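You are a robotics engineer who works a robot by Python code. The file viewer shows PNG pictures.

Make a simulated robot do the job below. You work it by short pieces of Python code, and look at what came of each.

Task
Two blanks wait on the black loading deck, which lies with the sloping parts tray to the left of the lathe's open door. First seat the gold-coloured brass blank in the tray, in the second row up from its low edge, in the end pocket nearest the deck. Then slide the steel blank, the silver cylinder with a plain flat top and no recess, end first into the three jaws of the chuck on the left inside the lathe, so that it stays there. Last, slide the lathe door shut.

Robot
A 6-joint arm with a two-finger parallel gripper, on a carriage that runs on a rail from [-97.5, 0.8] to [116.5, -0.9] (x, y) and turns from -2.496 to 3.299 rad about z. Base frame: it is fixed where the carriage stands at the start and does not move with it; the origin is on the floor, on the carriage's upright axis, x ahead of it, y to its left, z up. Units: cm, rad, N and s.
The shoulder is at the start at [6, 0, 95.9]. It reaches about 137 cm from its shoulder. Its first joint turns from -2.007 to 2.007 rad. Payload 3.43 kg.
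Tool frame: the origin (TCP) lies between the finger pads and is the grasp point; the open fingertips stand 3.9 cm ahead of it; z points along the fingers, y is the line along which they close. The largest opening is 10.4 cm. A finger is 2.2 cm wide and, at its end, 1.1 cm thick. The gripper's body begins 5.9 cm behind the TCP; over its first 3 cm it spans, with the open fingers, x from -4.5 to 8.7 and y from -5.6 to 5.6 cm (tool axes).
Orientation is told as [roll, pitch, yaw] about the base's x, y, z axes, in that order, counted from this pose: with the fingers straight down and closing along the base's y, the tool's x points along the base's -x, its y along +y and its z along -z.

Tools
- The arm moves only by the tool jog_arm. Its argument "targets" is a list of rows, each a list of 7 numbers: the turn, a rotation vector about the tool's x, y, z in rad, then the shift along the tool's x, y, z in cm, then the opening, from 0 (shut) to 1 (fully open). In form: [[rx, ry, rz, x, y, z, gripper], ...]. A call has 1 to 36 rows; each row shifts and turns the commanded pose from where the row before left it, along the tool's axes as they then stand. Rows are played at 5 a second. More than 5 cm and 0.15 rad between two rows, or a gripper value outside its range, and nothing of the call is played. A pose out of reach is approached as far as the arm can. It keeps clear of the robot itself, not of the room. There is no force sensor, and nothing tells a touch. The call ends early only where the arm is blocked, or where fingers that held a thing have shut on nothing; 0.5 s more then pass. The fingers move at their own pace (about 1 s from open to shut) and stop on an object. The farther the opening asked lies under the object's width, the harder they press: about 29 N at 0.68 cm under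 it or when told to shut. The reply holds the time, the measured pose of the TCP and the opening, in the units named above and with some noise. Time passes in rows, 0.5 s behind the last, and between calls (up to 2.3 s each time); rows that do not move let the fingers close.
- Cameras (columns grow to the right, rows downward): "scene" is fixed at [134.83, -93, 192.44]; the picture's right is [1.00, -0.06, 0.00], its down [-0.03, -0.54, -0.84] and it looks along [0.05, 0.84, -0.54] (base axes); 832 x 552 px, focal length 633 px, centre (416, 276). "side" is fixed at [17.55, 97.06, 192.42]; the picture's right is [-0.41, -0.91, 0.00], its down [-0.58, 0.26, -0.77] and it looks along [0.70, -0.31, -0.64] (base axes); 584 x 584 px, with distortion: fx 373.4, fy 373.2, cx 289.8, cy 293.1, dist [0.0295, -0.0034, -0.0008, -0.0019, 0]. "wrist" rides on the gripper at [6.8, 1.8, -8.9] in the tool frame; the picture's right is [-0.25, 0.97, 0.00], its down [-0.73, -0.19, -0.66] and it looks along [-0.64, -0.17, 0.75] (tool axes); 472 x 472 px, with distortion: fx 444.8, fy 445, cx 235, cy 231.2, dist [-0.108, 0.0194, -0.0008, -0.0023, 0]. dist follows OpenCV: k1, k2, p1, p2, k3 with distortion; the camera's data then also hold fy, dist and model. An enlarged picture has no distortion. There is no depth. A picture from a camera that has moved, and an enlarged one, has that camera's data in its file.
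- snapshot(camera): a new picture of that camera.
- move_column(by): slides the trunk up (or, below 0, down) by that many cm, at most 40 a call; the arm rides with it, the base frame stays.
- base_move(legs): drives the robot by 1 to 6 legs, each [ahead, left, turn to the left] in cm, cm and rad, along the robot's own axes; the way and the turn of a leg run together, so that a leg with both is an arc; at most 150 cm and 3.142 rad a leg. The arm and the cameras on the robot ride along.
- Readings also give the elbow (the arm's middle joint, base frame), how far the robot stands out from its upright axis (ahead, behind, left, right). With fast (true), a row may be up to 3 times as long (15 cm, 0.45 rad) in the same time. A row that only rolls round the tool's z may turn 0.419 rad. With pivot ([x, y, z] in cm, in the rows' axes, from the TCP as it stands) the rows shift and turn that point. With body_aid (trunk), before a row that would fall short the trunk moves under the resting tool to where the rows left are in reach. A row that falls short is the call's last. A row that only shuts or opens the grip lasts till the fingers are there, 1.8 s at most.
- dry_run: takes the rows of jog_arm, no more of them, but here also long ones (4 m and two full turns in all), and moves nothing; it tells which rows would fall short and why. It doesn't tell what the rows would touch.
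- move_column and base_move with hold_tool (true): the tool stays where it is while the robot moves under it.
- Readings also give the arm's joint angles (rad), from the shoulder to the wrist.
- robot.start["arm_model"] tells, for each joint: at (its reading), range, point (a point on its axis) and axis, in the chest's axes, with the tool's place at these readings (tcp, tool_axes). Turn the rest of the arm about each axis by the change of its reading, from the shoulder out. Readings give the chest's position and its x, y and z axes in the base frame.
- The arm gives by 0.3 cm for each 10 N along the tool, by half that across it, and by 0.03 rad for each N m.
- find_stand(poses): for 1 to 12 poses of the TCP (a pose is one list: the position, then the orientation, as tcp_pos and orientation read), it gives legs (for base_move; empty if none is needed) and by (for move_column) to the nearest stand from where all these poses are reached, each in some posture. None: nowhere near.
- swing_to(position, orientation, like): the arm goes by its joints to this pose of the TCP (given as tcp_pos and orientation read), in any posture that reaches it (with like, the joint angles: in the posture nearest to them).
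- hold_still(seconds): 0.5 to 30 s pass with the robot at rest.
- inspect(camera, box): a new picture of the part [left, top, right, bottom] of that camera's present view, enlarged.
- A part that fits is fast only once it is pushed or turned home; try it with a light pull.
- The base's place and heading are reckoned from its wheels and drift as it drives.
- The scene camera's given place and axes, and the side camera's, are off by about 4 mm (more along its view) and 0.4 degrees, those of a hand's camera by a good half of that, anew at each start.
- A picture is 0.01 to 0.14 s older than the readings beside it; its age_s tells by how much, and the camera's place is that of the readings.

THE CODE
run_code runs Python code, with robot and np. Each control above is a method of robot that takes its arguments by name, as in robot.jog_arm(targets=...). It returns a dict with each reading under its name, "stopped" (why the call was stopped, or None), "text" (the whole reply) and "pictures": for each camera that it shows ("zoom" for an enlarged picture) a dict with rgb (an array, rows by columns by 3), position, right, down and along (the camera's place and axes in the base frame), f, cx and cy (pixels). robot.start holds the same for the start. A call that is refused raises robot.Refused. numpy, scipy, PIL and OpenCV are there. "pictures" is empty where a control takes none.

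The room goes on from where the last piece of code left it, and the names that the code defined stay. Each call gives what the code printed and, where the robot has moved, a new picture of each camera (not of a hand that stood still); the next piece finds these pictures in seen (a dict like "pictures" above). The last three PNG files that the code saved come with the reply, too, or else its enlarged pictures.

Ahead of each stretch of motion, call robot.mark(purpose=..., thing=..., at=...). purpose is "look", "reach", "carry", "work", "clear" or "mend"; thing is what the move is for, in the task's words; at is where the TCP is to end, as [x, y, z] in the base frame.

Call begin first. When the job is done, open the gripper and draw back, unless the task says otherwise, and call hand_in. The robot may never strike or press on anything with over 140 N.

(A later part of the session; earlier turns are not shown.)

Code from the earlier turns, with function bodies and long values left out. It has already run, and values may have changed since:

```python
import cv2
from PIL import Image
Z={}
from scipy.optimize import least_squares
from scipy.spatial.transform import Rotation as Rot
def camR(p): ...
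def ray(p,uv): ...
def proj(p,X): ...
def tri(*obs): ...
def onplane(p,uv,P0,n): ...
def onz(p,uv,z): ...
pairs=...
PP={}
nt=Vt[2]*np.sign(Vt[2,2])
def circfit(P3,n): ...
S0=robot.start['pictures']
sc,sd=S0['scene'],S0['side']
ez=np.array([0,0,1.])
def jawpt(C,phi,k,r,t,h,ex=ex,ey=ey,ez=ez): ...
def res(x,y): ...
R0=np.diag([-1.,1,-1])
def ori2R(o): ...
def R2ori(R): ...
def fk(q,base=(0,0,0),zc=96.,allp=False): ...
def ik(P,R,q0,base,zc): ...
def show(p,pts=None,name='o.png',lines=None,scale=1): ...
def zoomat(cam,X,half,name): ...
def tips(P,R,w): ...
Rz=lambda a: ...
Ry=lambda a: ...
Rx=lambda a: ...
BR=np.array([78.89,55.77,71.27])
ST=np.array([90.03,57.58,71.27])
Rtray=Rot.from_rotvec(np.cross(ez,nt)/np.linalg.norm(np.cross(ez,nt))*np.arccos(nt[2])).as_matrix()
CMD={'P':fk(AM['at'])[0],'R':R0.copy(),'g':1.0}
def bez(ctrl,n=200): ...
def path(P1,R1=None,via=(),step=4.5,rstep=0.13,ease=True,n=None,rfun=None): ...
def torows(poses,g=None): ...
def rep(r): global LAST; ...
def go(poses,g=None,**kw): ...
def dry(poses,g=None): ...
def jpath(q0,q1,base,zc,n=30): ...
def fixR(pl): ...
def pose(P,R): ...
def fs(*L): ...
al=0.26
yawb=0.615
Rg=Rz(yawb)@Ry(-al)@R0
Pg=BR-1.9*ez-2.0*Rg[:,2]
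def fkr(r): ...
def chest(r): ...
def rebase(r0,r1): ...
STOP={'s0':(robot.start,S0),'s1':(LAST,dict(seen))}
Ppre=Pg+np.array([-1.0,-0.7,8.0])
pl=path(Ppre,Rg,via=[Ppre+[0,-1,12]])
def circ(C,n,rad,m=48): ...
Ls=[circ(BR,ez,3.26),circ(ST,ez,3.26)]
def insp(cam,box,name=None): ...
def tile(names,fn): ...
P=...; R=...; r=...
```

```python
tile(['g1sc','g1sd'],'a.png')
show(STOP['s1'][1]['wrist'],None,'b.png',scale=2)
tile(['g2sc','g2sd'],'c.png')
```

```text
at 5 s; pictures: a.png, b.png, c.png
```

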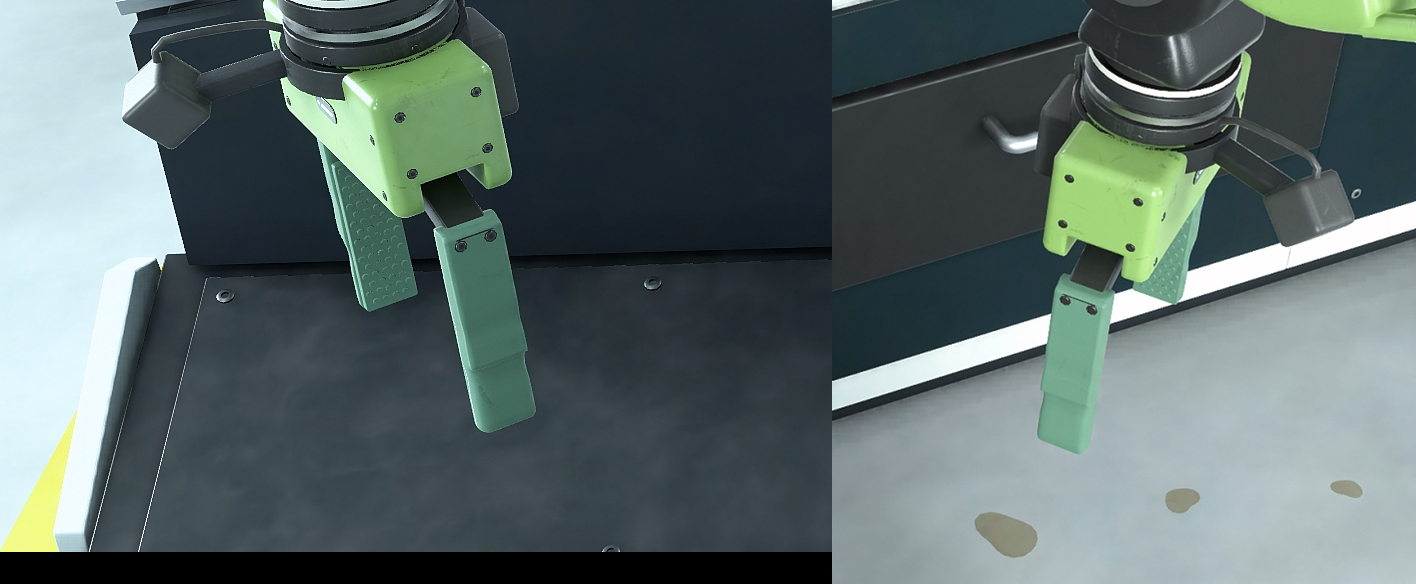

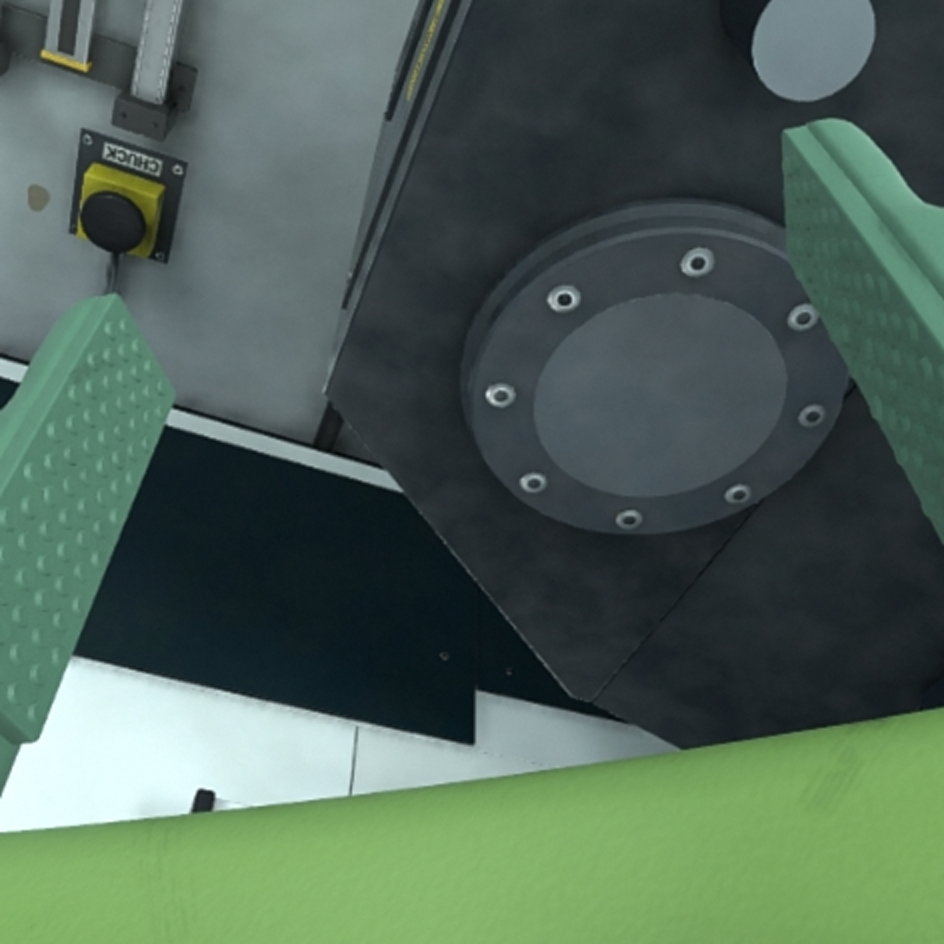

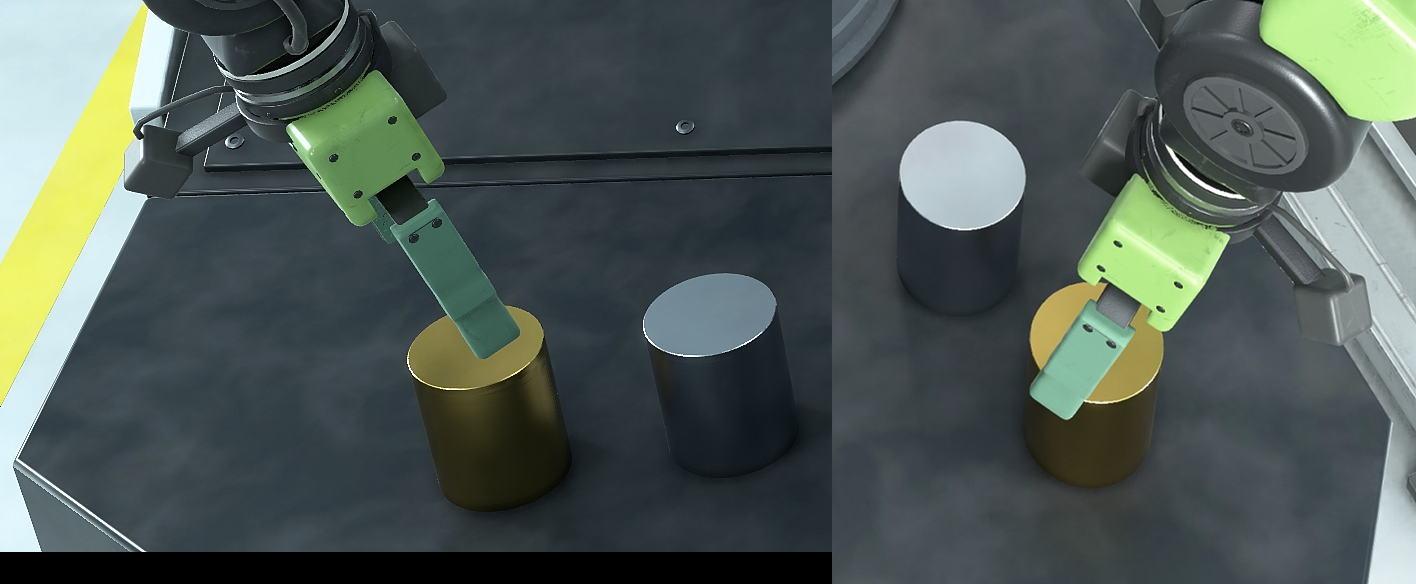

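```python
MW=camR({'right':[-0.2529,0.9675,0],'down':[-0.7297,-0.1907,-0.6566],'along':[-0.6353,-0.166,0.7542]});TW=np.array([6.8,1.8,-8.92])
def toolpose(k):
    r,pics=STOP[k];P1,R1=fkr(r);P2,R2=np.array(r['tcp_pos']),ori2R(r['orientation'])
    p=pics['wrist'];R3=camR(p).T@MW;P3=p['position']-R3@TW
    return (P1+P2+P3)/3,Rot.from_matrix([R1,R2,R3]).mean().as_matrix()
def nrm(p,uv):
    o,v=ray(p,uv);c=camR(p)@v;return c[:2]/c[2]
OBS=[]  # (cam, stop, kind, key, normalised xy, sigma)
def add(cam,stop,p,kind,key,uv,sig=0.7): OBS.append((cam,stop,kind,key,nrm(p,uv),sig/p['f']))
PT={}
for i,uv in enumerate([(269,401),(480,406),(646,313),(667,184),(546,96),(353,92),(191,173),(150,301)]):
    PT['b%d'%i]=onz(Z['sc_cov'],uv,67);add('scene',None,Z['sc_cov'],'pt','b%d'%i,uv)
def addnear(cam,stop,p,uvs,keys,sig=0.7):
    U=proj(p,[PT[k] for k in keys]);uvs=np.array(uvs,float);U=U+(uvs.mean(0)-U.mean(0))*(len(uvs)==len(keys))
    got=[]
    for uv in uvs:
        k=keys[np.argmin(np.linalg.norm(U-uv,axis=1))];add(cam,stop,p,'pt',k,uv,sig);got.append(k)
    print(got)
bk=['b%d'%i for i in range(8)]
addnear('side',None,Z['sd_cov'],np.array([(1149,97),(1281,148),(1329,261),(1257,375),(1099,417),(957.5,356.5),(923,236),(1004.5,132)])-[832,0],bk)
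W0=S0['wrist'];W1=STOP['s1'][1]['wrist']
addnear('wrist','s1',W1,np.array([(564,299),(698,263),(803,318),(812,416),(738,495),(629,520),(533,483),(500,395.5)])/2,bk,0.5)
addnear('wrist','s2',Z['w2_cov'],[(227,191),(373.5,214.5),(409,265),(348.5,307),(241.5,325),(127.5,316),(53.5,277),(81.5,222.5)],bk)
for k,(a,b) in pairs.items():
    PT[k]=PP[k];add('scene',None,Z['sc_tray'],'pt',k,a,1.5 if 'screw' not in k else 4);add('side',None,Z['sd_tray'],'pt',k,b,1.2)
for k,a,b in [('power',(Z['sc_sill'],(590,157)),(Z['sd_door'],(511,222.5))),('pscrew',(Z['sc_sill'],(570,269)),(Z['sd_door'],(499.5,267))),('pscrew2',(Z['sc_intop'],(726,111)),(Z['sd_door'],(548.5,39.5)))]:
    PT[k]=tri(a,b)[0];add('scene',None,a[0],'pt',k,a[1],1.2);add('side',None,b[0],'pt',k,b[1],1.0)
for k,w,(nm,uv) in [('st1',(635,312),('sd_railend',(279,127))),('st2',(693,243),('sd_railend',(258,186.5))),('st3',(605,214),('sd_railend',(345.5,196.5))),('st4',(519,321),('sd_railend',(380,107.5))),('st5',(414.5,315.5),('sd_railend',(474,101)))]:
    PT[k]=onz(Z[nm],uv,0);add('wrist','s0',W0,'pt',k,np.array(w)/2,0.6);add('side',None,Z[nm],'pt',k,uv,1.0)
add('wrist','s1',W1,'pt','st2',(19,98.7),0.6)
# gripper screws: key=(sx,sy,level)
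def screws(cam,stop,nm,sy,L,off=0):
    for (sx,lv),uv in L: add(cam,stop,Z[nm],'screw',(sx,sy,lv),(uv[0]-off,uv[1]),0.8)
K=[(1,0),(-1,0),(1,1),(-1,1),(1,2),(-1,2)]
screws('scene','s0','g0sc',-1,zip(K,[(201,176.5),(328,171),(227,245.5),(352.5,239.5),(284,361),(333,359)]))
screws('side','s0','g0sd',1,zip(K,[(285,189.5),(222.5,151.5),(263,246),(201,207),(197,310),(173,294)]))
screws('scene','s1','g1sc',-1,zip(K,[(400.5,117.5),(476,92),(412.5,174),(488,148),(461,246),(491,236)]))
screws('side','s1','g1sd',1,zip(K,[(1138,202),(1069.5,178.5),(1130,247.5),(1062,223.5),(1091.5,310),(1065,300)]),832)
screws('scene','s2','g2sc',-1,zip(K,[(333.5,158),(392.5,120.5),(358,194),(416.5,156.5),(414,238),(437,223)]))
screws('side','s2','g2sd',1,zip(K,[(1177.5,285),(1117.5,243.5),(1161,309),(1101,268),(1111.5,343.5),(1088,327.5)]),832)
add('wrist','s2',Z['w2_L'],'pad',(1,-1),(188,107),6);add('wrist','s2',Z['w2_L'],'pad',(-1,-1),(326,343),6)
add('wrist','s2',Z['w2_R'],'pad',(1,1),(640-472,108),6);add('wrist','s2',Z['w2_R'],'pad',(-1,1),(646-472,397),6)
def edgepts(p,uvs,ctr,w=6):
    g=cv2.GaussianBlur(p['rgb'].astype(np.float32),(0,0),0.8);out=[]
    from scipy.ndimage import map_coordinates
    uvs=np.array(uvs);T=np.gradient(uvs,axis=0)
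    for uv,t in zip(uvs,T):
        n=np.array([t[1],-t[0]]);n/=np.linalg.norm(n);ss=np.arange(-w,w+.01,.25);q=uv+ss[:,None]*n
        if q.min()<2 or q[:,0].max()>g.shape[1]-3 or q[:,1].max()>g.shape[0]-3: continue
        v=np.stack([map_coordinates(g[...,c],[q[:,1]-.5,q[:,0]-.5],order=1) for c in range(3)],1)
        d=np.linalg.norm(v[4:]-v[:-4],axis=1);i=np.argmax(d)
        if d[i]>6: out.append(q[i+2])
    return np.array(out)
def ell(pts,m=24):
    (cx,cy),(a,b),th=cv2.fitEllipse(np.array(pts,np.float32));t=np.linspace(0,2*np.pi,m,endpoint=False);th=np.radians(th)
    return np.c_[cx+a/2*np.cos(t)*np.cos(th)-b/2*np.sin(t)*np.sin(th),cy+a/2*np.cos(t)*np.sin(th)+b/2*np.sin(t)*np.cos(th)]
def addrim(cam,stop,p,key,pts,z=71.27,sig=1.5,w=4):
    c,rr,_=circfit(np.array([onz(p,q,z) for q in pts]),ez)
    E=edgepts(p,proj(p,circ(c,ez,rr,16)),None,w)
    for e in E: add(cam,stop,p,'rim',key,e,sig)
PT['BR']=BR.copy();PT['ST']=ST.copy()
addrim('side',None,Z['sd_bl'],'BR',[(271,330),(405,340),(333,274),(341,396)]);addrim('scene',None,Z['sc_bl'],'BR',[(168,248),(326,218),(268,184),(225,283)])
addrim('side',None,Z['sd_bl'],'ST',[(140,166),(267,170),(203,113),(205,222)]);addrim('scene',None,Z['sc_bl'],'ST',[(440,209),(594,185),(535,149),(498,244)])
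addrim('wrist','s2',Z['w2_br'],'BR',[(36,150),(434,150),(235,324),(131,0),(338,0)],sig=2)
addrim('wrist','s2',Z['w2_cov'],'ST',[(155,92),(347,93),(250,39),(250,146)])
addrim('wrist','s1',W1,'ST',np.array([(752,45),(876,28),(805,101),(772,2)])/2,sig=1,w=2)
def ba(verbose=True,free={}):
    stops=sorted({o[1] for o in OBS if o[1]});keys=list(PT);TP={k:toolpose(k) for k in stops}
    g0=np.array([1.6,7.5,-9,-6.5,.6,7,-4.5,1.1,5.2,3.9,3.26]);gs=np.array([5,5,5,5,5,5,5,.03,.08,.06,.2])
    x0=np.r_[np.zeros(18),g0,np.zeros(6*len(stops)),np.concatenate([PT[k] for k in keys])]
    ps=np.r_[[.45]*3,[.007]*3,[.45]*3,[.007]*3,[.25]*3,[.004]*3,gs,np.concatenate([free.get(k,[.05]*3+[.001]*3) for k in stops])]
    Rsc,Rsd=camR(sc),camR(sd)
    def unpack(x):
        E=lambda v:Rot.from_rotvec(v).as_matrix()
        C={'scene':(sc['position']+x[:3],E(x[3:6])@Rsc),'side':(sd['position']+x[6:9],E(x[9:12])@Rsd)}
        mw=(TW+x[12:15],E(x[15:18])@MW);g=x[18:29]
        T={k:(TP[k][0]+x[29+6*i:32+6*i],E(x[32+6*i:35+6*i])@TP[k][1]) for i,k in enumerate(stops)}
        X=dict(zip(keys,x[29+6*len(stops):].reshape(-1,3)));return C,mw,g,T,X
    def f(x,lab=False):
        C,mw,g,T,X=unpack(x);out=[];L=[]
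        for cam,st,kind,key,xy,sg in OBS:
            o,M=C[cam] if cam!='wrist' else (T[st][0]+T[st][1]@mw[0],mw[1]@T[st][1].T)
            if kind=='rim':
                v=M.T@np.r_[xy,1];t=(X[key][2]-o[2])/v[2];Q=o+t*v;d=Q-X[key];Y=X[key]+d/np.linalg.norm(d)*g[10]
                tg=np.array([-d[1],d[0],0]);nn=np.cross(M@(Y-o),M@tg);e=np.array([nn@np.r_[xy,1]/np.linalg.norm(nn[:2])/sg])
            else:
                if kind=='pt':Y=X[key]
                elif kind=='screw':
                    sx,sy,lv=key;Y=T[st][0]+T[st][1]@(np.array([sx*g[0],sy*g[1],g[2+lv]]) if lv<2 else np.array([sx*g[4],sy*g[5],g[6]]))
                else:Y=T[st][0]+T[st][1]@np.array([key[0]*g[7],key[1]*g[8],g[9]])
                c=M@(Y-o);e=(c[:2]/c[2]-xy)/sg
            out.append(e);L.append((cam,st,kind,key,e))
        if lab:return L
        return np.r_[np.concatenate(out),(x[:len(ps)]-x0[:len(ps)])/ps]
    r=least_squares(f,x0,loss='soft_l1',f_scale=2,x_scale='jac',max_nfev=15)
    sdv=np.sqrt(np.diag(np.linalg.pinv(r.jac.T@r.jac)))
    if verbose:
        print('rms',np.sqrt(np.mean(r.fun**2)))
        for n,a in [('scene',0),('side',6),('wrist',12)]:print(n,r.x[a:a+3],r.x[a+3:a+6]*1000,'sd',sdv[a:a+3],sdv[a+3:a+6]*1000)
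        print('g',r.x[18:29])
        for i,k in enumerate(stops):print(k,r.x[29+6*i:32+6*i],r.x[32+6*i:35+6*i]*1000)
        for l in f(r.x,True):
            if np.abs(l[4]).max()>3:print(l)
    return unpack(r.x)
CAL,MWC,GG,TT,XX=ba()
print(XX['BR'],XX['ST'],XX['r2'],XX['st1'],XX['st5'])
```

```text
['b2', 'b1', 'b0', 'b7', 'b6', 'b5', 'b4', 'b3']
['b0', 'b7', 'b6', 'b5', 'b4', 'b3', 'b2', 'b1']
['b7', 'b6', 'b5', 'b4', 'b3', 'b2', 'b1', 'b0']
rms 0.452286127515714
scene [-0.119 -0.064 -0.053] [ 1.033  0.738 -3.145] sd [0.134 0.16  0.209] [0.961 0.87  1.357]
side [-0.007 -0.068  0.17 ] [-1.155  0.691 -1.129] sd [0.165 0.137 0.195] [1.194 1.171 0.998]
wrist [-0.124  0.29   0.362] [ 3.159 -0.612 -1.425] sd [0.029 0.028 0.092] [1.469 1.282 1.347]
g [  1.505   5.607 -10.319  -7.871   0.599   6.598  -4.754   1.085   5.277
   3.932   3.261]
s0 [ 0.004 -0.053 -0.07 ] [0.82  0.237 0.148]
s1 [0.093 0.053 0.074] [-0.476 -0.986  0.737]
s2 [ 0.016  0.155 -0.022] [0.461 0.216 0.189]
[78.848 55.607 71.478] [89.999 57.423 71.505] [ 72.494 115.953  95.344] [167.499 -13.557  -0.349] [159.272 -47.285  -0.389]
at 5 s; pictures: none, as the robot has not moved
```

```python
def fixcam(p,cam):
    q=dict(p);o,M=CAL[cam];q['position']=o;q['right'],q['down'],q['along']=M;return q
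def wcam(p,P=np.zeros(3),R=np.eye(3)):
    q=dict(p);q['position']=P+R@MWC[0];q['right'],q['down'],q['along']=MWC[1]@R.T;return q
def snap(k):
    STOP[k]=(LAST,{'wrist':robot.snapshot(camera='wrist')['pictures']['wrist']});return toolpose(k)
off=TT['s2'][0]-CMD['P'];print(off)
Pg=XX['BR']-off-1.9*ez-2.0*Rg[:,2]
robot.mark(purpose='reach',thing='brass blank',at=[float(v) for v in Pg])
pl=path(Pg,Rg,step=3.5)
g=list(np.linspace(1,0.85,len(pl)))+[0.0]
r=go(pl+[pl[-1]],g)
P,R=snap('s3')
zoomat('scene',P-[0,0,1],46,'g3sc');zoomat('side',P-[0,0,1],40,'g3sd');tile(['g3sc','g3sd'],'a.png')
```

```text
[0.062 0.184 0.047]
stopped None
time: 7.2
tcp_pos: [78.5, 55.38, 71.46]
orientation: [-0.003, -0.257, 0.62]
grip_width: 6.5
joint angles: [0.012, 0.969, 0.0, 1.703, 0.0, 0.213, -0.007]
elbow: [53.66, 37.69, 130.97]
joints allow a turn about the tool's z of: [2.967, -2.967]
trunk travel left (down, up): [-57.4, 41.6]
robot x, y, heading: [0.19, 0.25, 0.627]
stands out: [120.5, 105.2, 82.2, 93.3]
chest position: [0.04, 0.03, 96.0]
chest axes: [[0.811, 0.585, 0.0], [-0.585, 0.811, 0.0], [0.0, 0.0, 1.0]]
meas-cmd [ 0.134  0.254 -0.004] [-0.004  0.001  0.004]
at 7 s; pictures: scene, wrist, side, a.png
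```

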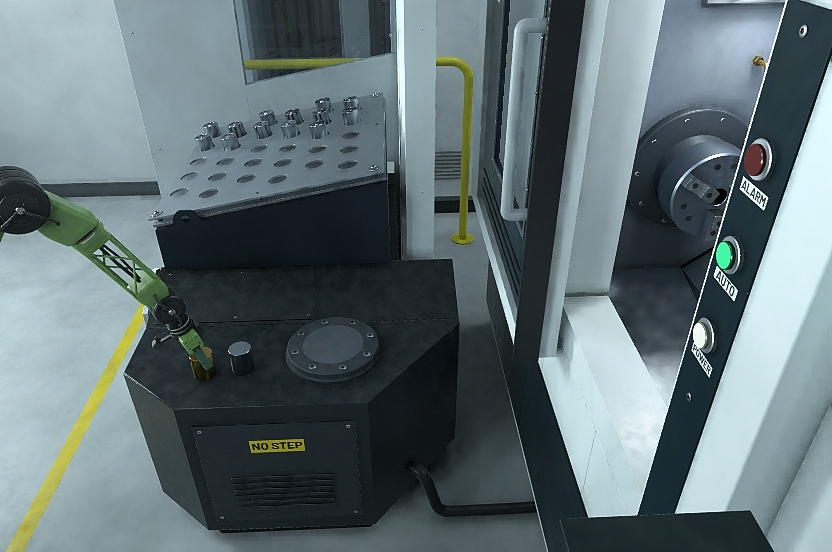

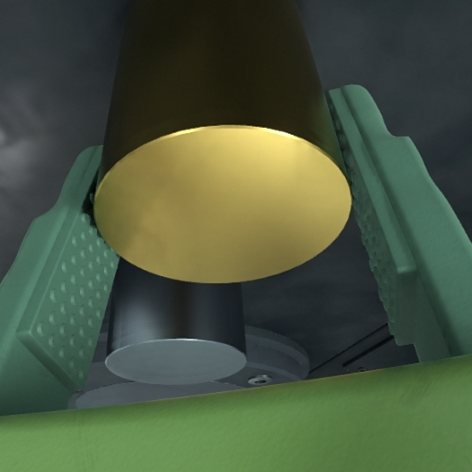

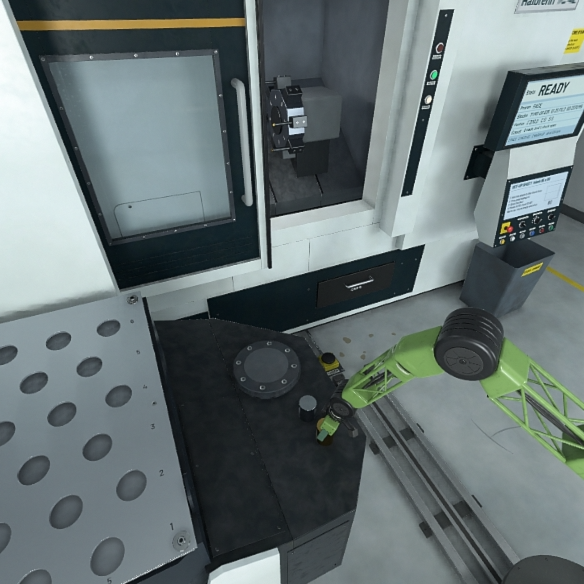

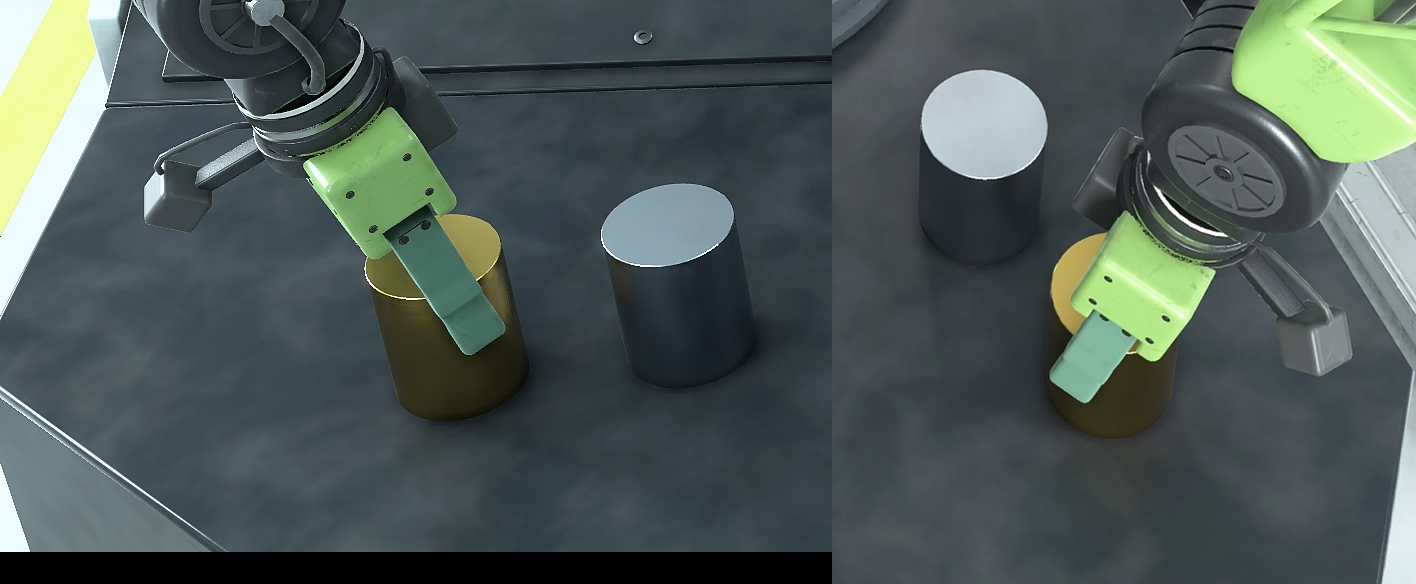

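```python
insp('wrist',[75,55,375,355],'w3')
Rp=Rtray@Rz(1.42)@Ry(-al)@R0; Pp=XX['r2']+(5.07-1.9)*nt-2.0*Rp[:,2]
robot.mark(purpose='carry',thing='brass blank',at=[float(v) for v in Pp])
Pl=np.array([74.2,61.2,112.]);Rl=Rz(0.72)@Ry(-al)@R0
pl=path(Pl,Rl,via=[CMD['P']+[0,0,20]],step=4.0);dry(pl)
r=go(pl)
P,R=snap('s4');insp('wrist',[75,55,375,355],'w4');tile(['w3','w4'],'a.png')
if r['grip_width']>6.0 and not r['stopped']:
    def drive(x,h,**kw):
        r0=LAST;c,A=chest(r0);h0=np.arctan2(A[1,0],A[0,0]);th=h-h0
        d=np.array([x-c[0],-0.0079*(x-c[0]),0]);v=Rz(-th/2)@A.T@d/np.sinc(th/2/np.pi)
        r=robot.base_move(legs=[[float(v[0]),float(v[1]),float(th)]],**kw)
        if not kw.get('hold_tool'): rebase(r0,r)
        rep(r);return r
    r=drive(47,1.18)
```

```text
13 every row is in reach
stopped None
time: 10.9
tcp_pos: [74.13, 61.29, 111.86]
orientation: [-0.002, -0.257, 0.715]
grip_width: 6.5
joint angles: [-0.07, 0.588, 0.0, 1.487, 0.003, 0.812, -0.023]
elbow: [37.18, 30.78, 150.71]
joints allow a turn about the tool's z of: [2.967, -2.967]
trunk travel left (down, up): [-57.4, 41.6]
robot x, y, heading: [0.19, 0.25, 0.627]
stands out: [120.5, 105.2, 82.1, 93.3]
chest position: [0.13, 0.01, 95.94]
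chest axes: [[0.811, 0.585, -0.0009], [-0.585, 0.811, -0.0001], [0.0007, 0.0006, 1.0]]
meas-cmd [-0.07  0.09 -0.14] [-0.003  0.001 -0.006]
stopped None
time: 13.9
tcp_pos: [76.26, 90.83, 111.87]
orientation: [0.0, -0.258, 1.284]
grip_width: 6.5
joint angles: [-0.068, 0.586, 0.0, 1.489, 0.014, 0.808, -0.038]
elbow: [61.48, 44.94, 151.01]
trunk travel left (down, up): [-57.4, 41.6]
robot x, y, heading: [45.78, -0.22, 1.184]
stands out: [98.8, 73.9, 159.8, 91.8]
chest position: [45.97, -0.34, 95.88]
chest axes: [[0.376, 0.9266, -0.001], [-0.9266, 0.376, -0.0001], [0.0003, 0.0009, 1.0]]
meas-cmd [ 0.075 -0.031 -0.07 ] [-0.002  0.001  0.004]
at 14 s; pictures: scene, wrist, side, a.png
```

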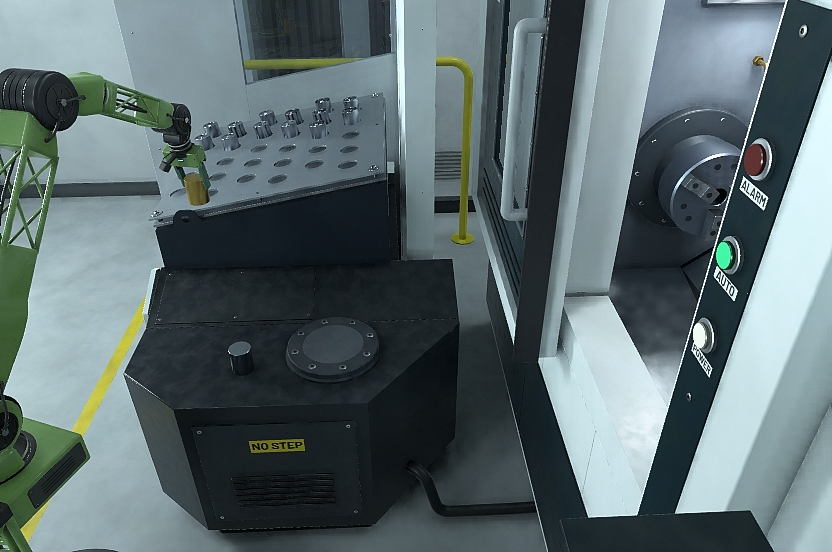

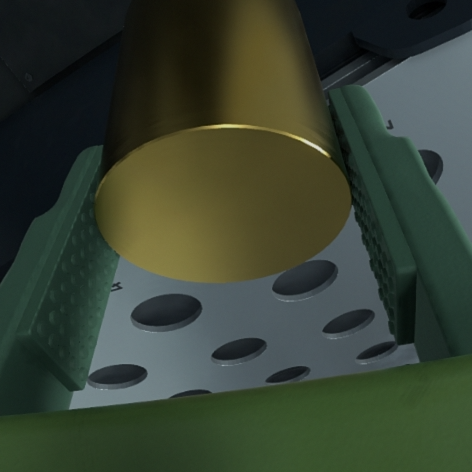

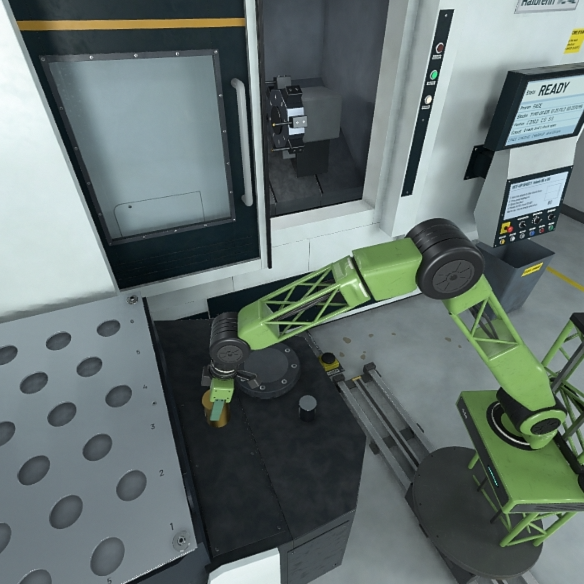

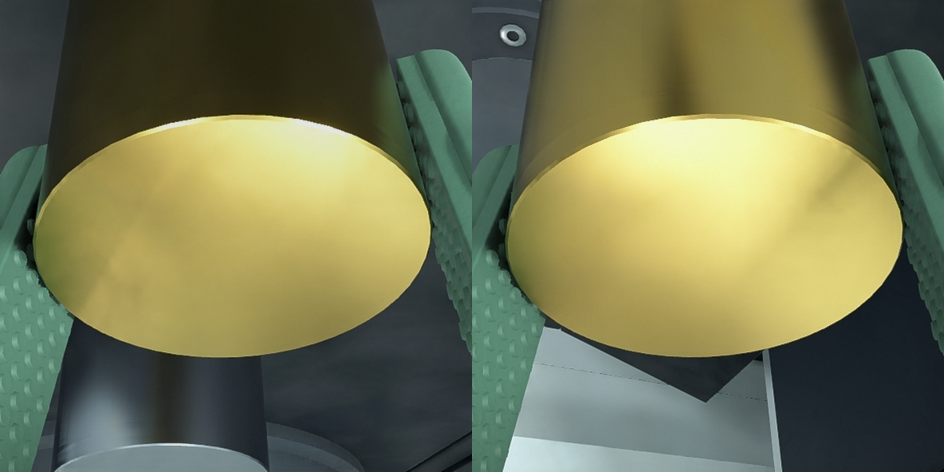

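```python
def drive(x,h,**kw):
    r0=LAST;c,A=chest(r0);h0=np.arctan2(A[1,0],A[0,0]);th=h-h0
    v=A.T@np.array([x-c[0],-0.0079*(x-c[0]),0])
    r=robot.base_move(legs=[[float(v[0]),float(v[1]),float(th)]],**kw)
    if not kw.get('hold_tool'): rebase(r0,r)
    rep(r);return r
P3,R3=toolpose('s3');P3=P3+[0.01,0.1,0]
bt=R3.T@(XX['BR']-P3);bax=R3.T@ez;bt[1]=0;bax[1]=0;print(bt,bax)
HB=7.75
def blanklines(P,R): return [circ(P+R@bt,R@bax,3.26),circ(P+R@(bt-HB*bax),R@bax,3.26)]
def screwpts(P,R): return np.array([P+R@np.array([sx*GG[0],sy*GG[1],GG[2+lv]]) for sx in(-1,1) for sy in(-1,1) for lv in(0,1)])
Pn=np.array([XX[k] for k in PP if k.startswith('r')]);c=Pn.mean(0);Vt=np.linalg.svd(Pn-c)[2];nt=Vt[2]*np.sign(Vt[2,2]);print(nt,(XX['r6']-XX['r2']))
Rtray=Rot.from_rotvec(np.cross(ez,nt)/np.linalg.norm(np.cross(ez,nt))*np.arccos(nt[2])).as_matrix()
cs=[]
for nm,cam,pts in [('sd_pk','side',[(190,320),(325,180),(410,270),(272,408),(230,228),(370,361)]),('sc_pk','scene',[(359,288),(542,234),(510,216),(393,305),(450,226),(450,296)])]:
    cs.append(circfit(np.array([onplane(fixcam(Z[nm],cam),q,c,nt) for q in pts]),nt));print(cs[-1])
PK=cs[0][0]
P,R=snap('s5')
holes=[circ(XX[k],nt,3.57) for k in PP if k.startswith('r')]
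show(fixcam(zoomat('scene',P,46,'g5sc'),'scene'),screwpts(P,R),'a.png',blanklines(P,R)+holes)
show(fixcam(zoomat('side',P,42,'g5sd'),'side'),screwpts(P,R),'b.png',blanklines(P,R))
show(wcam(insp('wrist',[70,110,410,450],'w5'),P,R),None,'c.png',blanklines(P,R)+holes,scale=2)
```

```text
[-0.414  0.     0.148] [-0.253  0.    -0.967]
[-0.195 -0.001  0.981] [50.023 -0.45   9.885]
(array([ 72.605, 115.947,  95.31 ]), np.float64(3.5613882636375367), np.float64(0.021751611563552105))
(array([ 72.534, 116.06 ,  95.296]), np.float64(3.5965296866868313), np.float64(0.012087198711724216))
at 14 s; pictures: a.png, b.png, c.png
```

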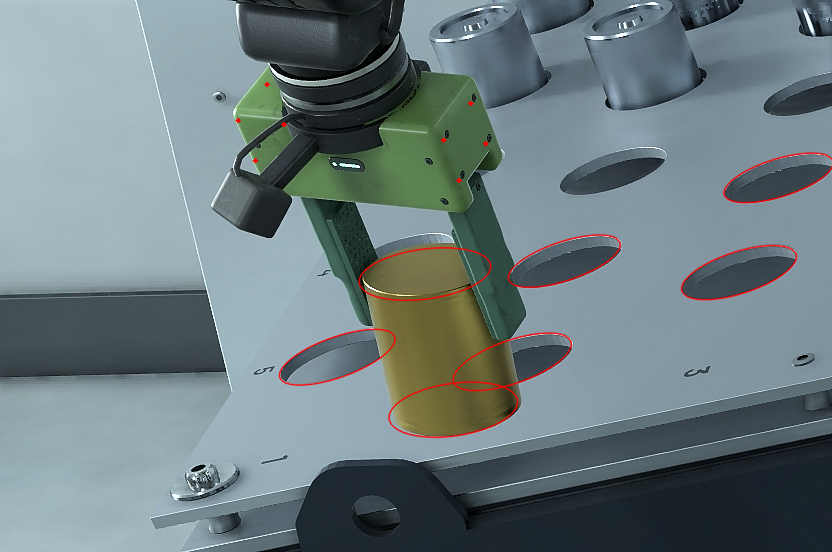

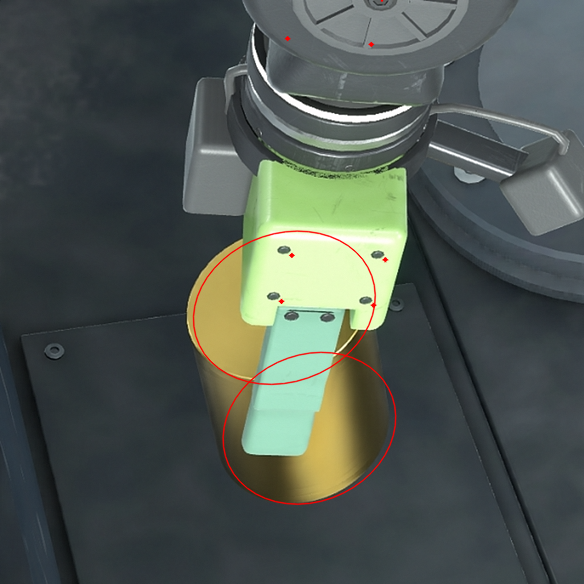

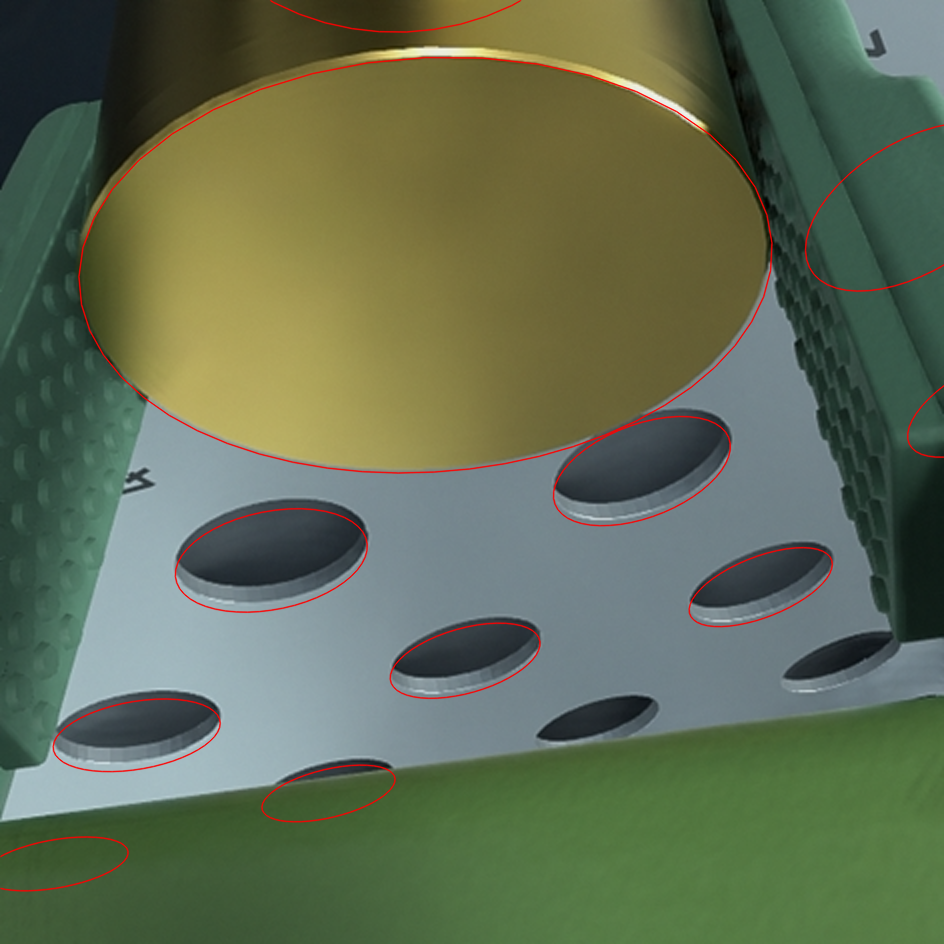

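```python
screws('scene','s5','g5sc',-1,zip(K,[(447,136),(474,99),(462,176),(489,139)]))
screws('side','s5','g5sd',1,zip(K,[(378,254.5),(284,250),(365.5,300),(273.5,296)]))
hk=[k for k in PP if k.startswith('r')]
pw=wcam(Z['w5'],P,R)
for uv in np.array([(272,551),(137,727.5),(465,655),(642,463),(761,582)])/2:
    U=proj(pw,[XX[k] for k in hk]);k=hk[np.argmin(np.linalg.norm(U-uv,axis=1))]
    e=proj(pw,circ(XX[k],nt,3.57));bias=(e.max(0)+e.min(0))/2-proj(pw,XX[k])[0]
    print(k,bias);add('wrist','s5',Z['w5'],'pt',k,uv-bias,1.0)
FREE={'s5':[.4,.4,.1,.003,.003,.004]}
CAL,MWC,GG,TT,XX=ba(free=FREE)
Pn=np.array([XX[k] for k in hk]);c=Pn.mean(0);Vt=np.linalg.svd(Pn-c)[2];nt=Vt[2]*np.sign(Vt[2,2])
PK=circfit(np.array([onplane(fixcam(Z['sd_pk'],'side'),q,c,nt) for q in [(190,320),(325,180),(410,270),(272,408),(230,228),(370,361)]]),nt)[0];print(PK,nt)
off=TT['s5'][0]-CMD['P'];dR=TT['s5'][1]@CMD['R'].T;print(off,Rot.from_matrix(dR).as_rotvec())
def align(a,b):
    v=np.cross(a,b);return Rot.from_rotvec(v/np.linalg.norm(v)*np.arctan2(np.linalg.norm(v),a@b)).as_matrix()
Rp=Rz(1.42)@Ry(-al)@R0;Rp=align(Rp@bax,nt)@Rp
def Pfor(h): return PK+h*nt-Rp@(bt-HB*bax)-off
Rpc=dR.T@Rp
pl=path(Pfor(1.5),Rpc,via=[Pfor(7.5)+[0,-2,0]],step=3.5);dry(pl+[(Pfor(-2.7),Rpc)])
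print(Pfor(1.5),Pfor(-2.7))
```

```text
r4 [-0.941 -1.343]
r5 [-0.848 -0.719]
r4b [-0.384 -0.749]
r3 [-0.198 -1.424]
r3b [ 0.034 -0.804]
rms 0.7324579718389158
scene [-0.073 -0.059 -0.092] [ 0.515  0.485 -0.896] sd [0.153 0.173 0.209] [0.967 0.975 1.429]
side [0.036 0.022 0.169] [-0.869  0.627 -2.648] sd [0.18  0.161 0.204] [1.205 1.239 1.068]
wrist [-0.086  0.246  0.311] [ 0.873 -2.327 -1.382] sd [0.031 0.03  0.101] [1.502 1.365 1.389]
g [  1.508   5.506 -10.04   -7.57    0.599   6.487  -4.455   1.092   5.308
   3.975   3.282]
s0 [ 0.071 -0.058 -0.047] [ 1.403 -0.288 -0.347]
s1 [0.185 0.119 0.17 ] [-1.234 -2.523 -0.47 ]
s2 [ 0.051  0.258 -0.035] [ 0.637 -0.273 -0.617]
s5 [0.195 0.247 0.279] [ 1.128  1.716 -1.564]
[ 72.753 116.116  95.224] [-0.197 -0.005  0.98 ]
[0.192 0.234 0.258] [0.001 0.004 0.002]
11 every row is in reach
[ 70.668 115.402 104.057] [ 71.495 115.422  99.94 ]
at 14 s; pictures: scene, wrist, side
```

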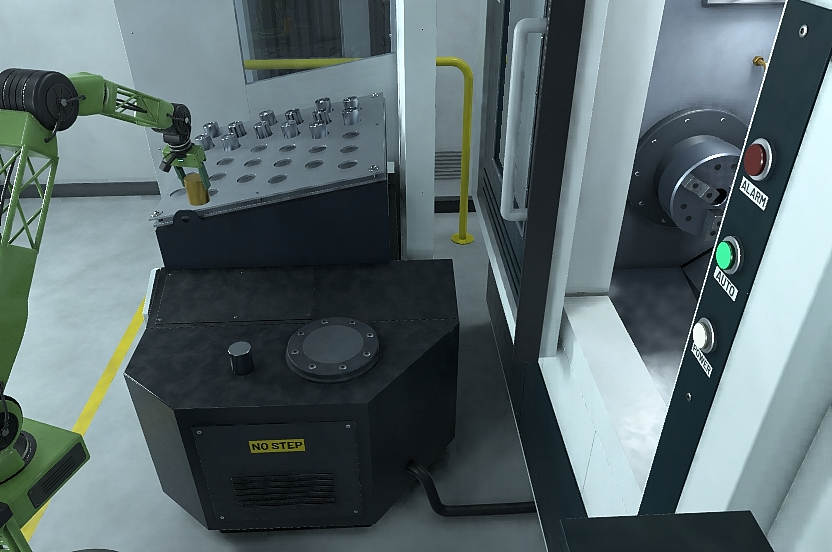

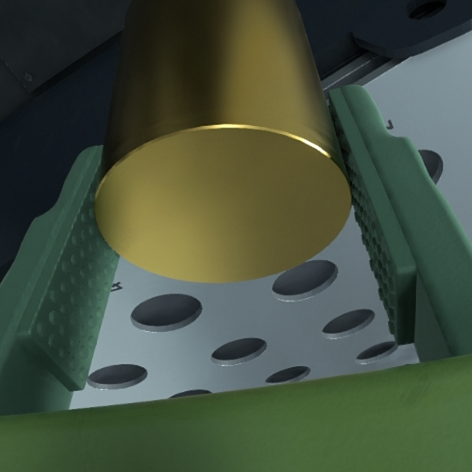

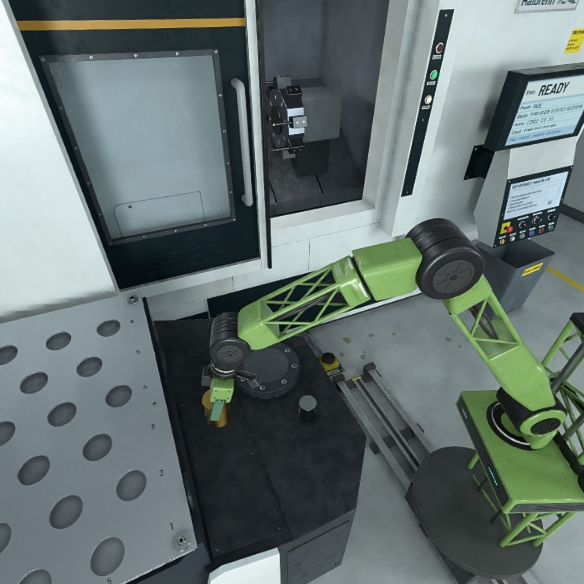

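```python
robot.mark(purpose='carry',thing='brass blank',at=[float(v) for v in Pfor(-2.7)])
r=go(pl)
P,R=snap('s6');print(P-CMD['P'])
Pe,Re=CMD['P']+off,dR@CMD['R']
L=blanklines(Pe,Re)+[circ(PK,nt,3.57)]
show(fixcam(zoomat('scene',PK+4*nt,36,'g6sc'),'scene'),screwpts(Pe,Re),'a.png',L)
show(fixcam(zoomat('side',PK+6*nt,42,'g6sd'),'side'),screwpts(Pe,Re),'b.png',L)
tile(['g6sc','g6sd'],'c.png')
```

```text
stopped None
time: 16.5
tcp_pos: [70.67, 115.44, 104.02]
orientation: [-0.201, -0.286, 1.472]
grip_width: 6.5
joint angles: [-0.218, 0.99, 0.0, 0.801, -0.208, 1.061, 0.035]
elbow: [58.26, 64.42, 129.96]
joints allow a turn about the tool's z of: [2.967, -2.967]
trunk travel left (down, up): [-57.4, 41.6]
robot x, y, heading: [45.83, -0.22, 1.184]
stands out: [119.5, 73.9, 159.8, 91.8]
chest position: [46.01, -0.32, 95.89]
chest axes: [[0.3758, 0.9267, -0.0011], [-0.9267, 0.3758, -0.0002], [0.0002, 0.0011, 1.0]]
meas-cmd [ 0.002  0.038 -0.037] [0.001 0.006 0.   ]
[0.051 0.043 0.116]
at 17 s; pictures: scene, wrist, side, a.png, b.png, c.png
```

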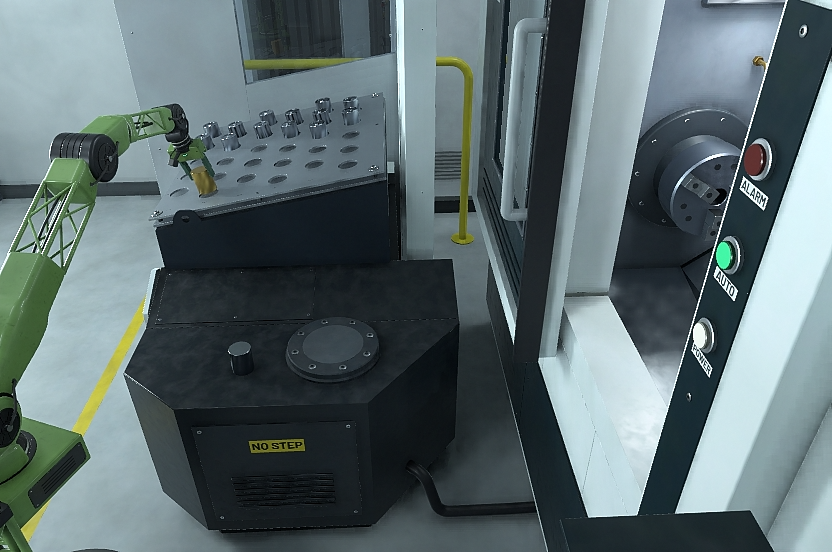

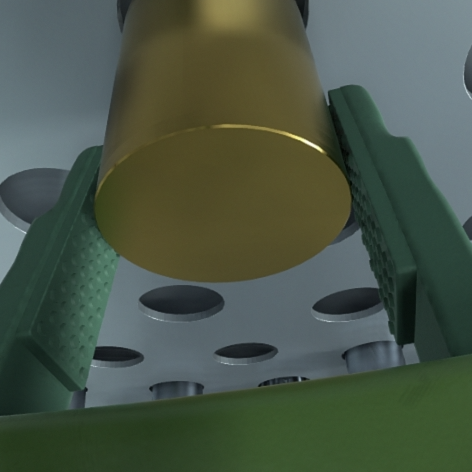

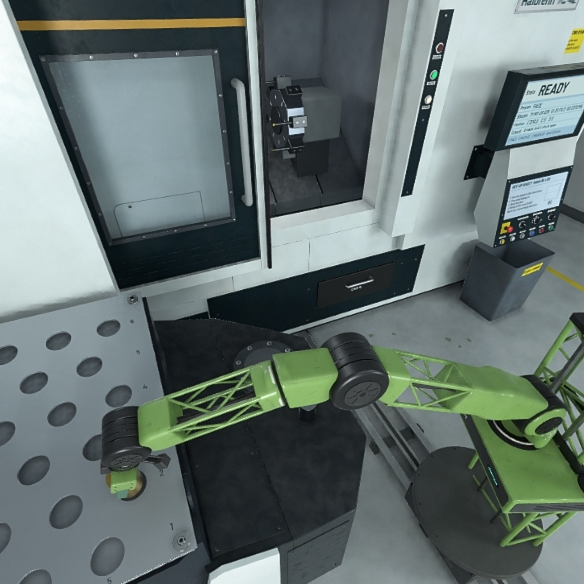

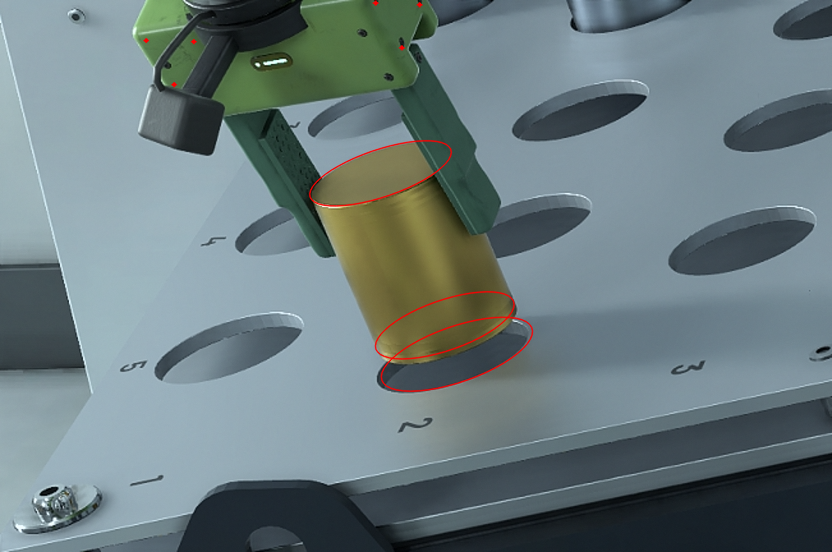

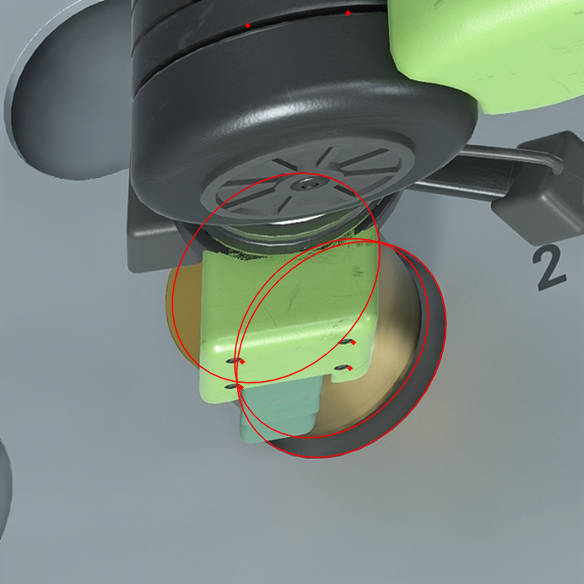

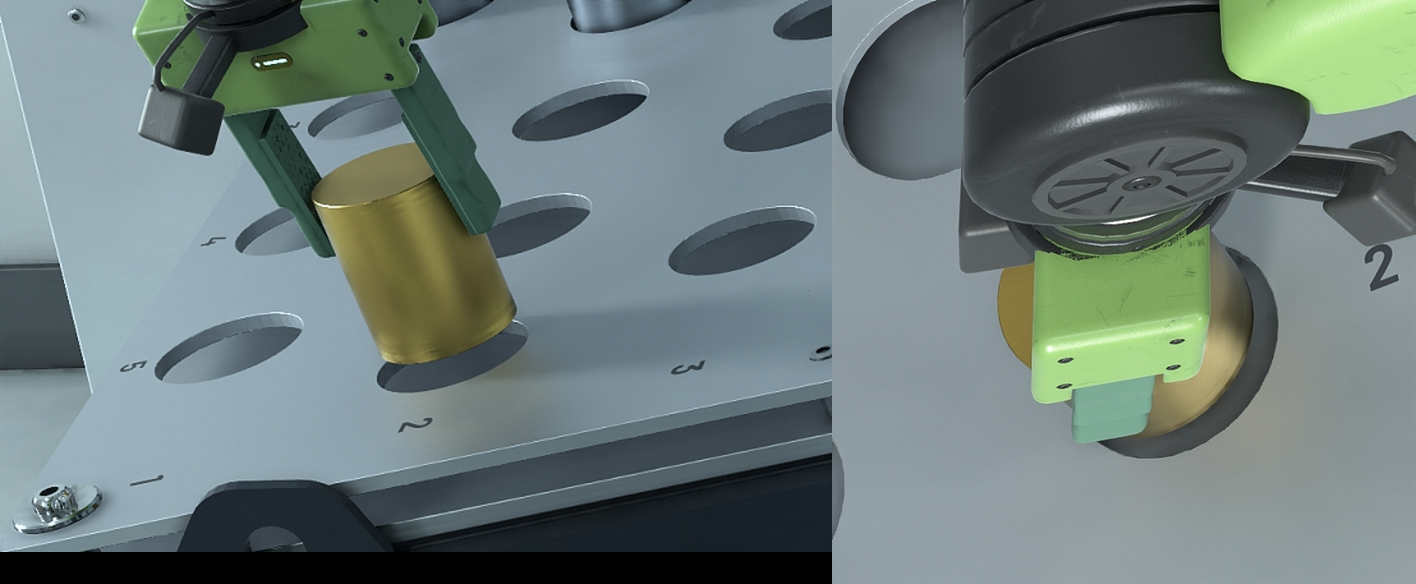

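```python
def cdist(p,C,n,rad,uvs):
    U=proj(p,circ(C,n,rad,360));out=[]
    for uv in uvs:
        i=np.argmin(np.linalg.norm(U[:-1]-uv,axis=1));t=U[i+1]-U[i-1 if i else -2];t/=np.linalg.norm(t)
        out.append((uv[0]-U[i,0])*t[1]-(uv[1]-U[i,1])*t[0])
    return np.array(out)
a=fixcam(Z['g6sc'],'scene');b=fixcam(Z['g6sd'],'side')
f=lambda x:np.r_[cdist(a,x[:3],nt,x[3],[(377,378),(527,333),(408,392),(470,378)]),cdist(b,x[:3],nt,x[3],[(445,325),(315,458),(400,418),(420,262)])]
r1=least_squares(f,[*PK,3.57],diff_step=1e-4);print(r1.x,r1.fun)
def f(x):
    n=nt+[x[3],x[4],0];n/=np.linalg.norm(n);T=x[:3]+HB*n
    return np.r_[cdist(a,x[:3],n,3.25,[(381,357),(405,363),(450,354),(490,336),(516,311)]),cdist(b,x[:3],n,3.25,[(420,315),(400,377),(360,419),(315,437),(410,270)]),cdist(a,T,n,3.22,[(314,195),(335,206),(380,199),(420,184),(400,144),(350,158)]),cdist(b,T,n,3.25,[(166,305),(172,270),(183,352)])]
r2=least_squares(f,[*(PK+1.5*nt),0.001,0.001],diff_step=1e-4);print(r2.x,r2.fun)
d=r2.x[:3]-r1.x[:3];print('height',d@nt,'lateral',d-(d@nt)*nt)
show(wcam(insp('wrist',[60,0,360,300],'w6'),Pe,Re),None,'c.png',L,scale=2)
```

```text
[ 72.644 116.06   95.289   3.515] [-2.698  1.323 -2.083 -1.132  0.908 -0.766  3.611 -1.064]
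[ 72.584 116.352  96.599  -0.     -0.009] [-4.646 -4.095 -2.323 -1.473  0.141  1.36   2.204  0.876  0.192 -1.58
 -0.756  0.313  1.119  0.631 -0.609 -3.855 -1.423 -0.896  0.805]
height 1.2946595936922978 lateral [0.195 0.298 0.041]
at 17 s; pictures: c.png
```

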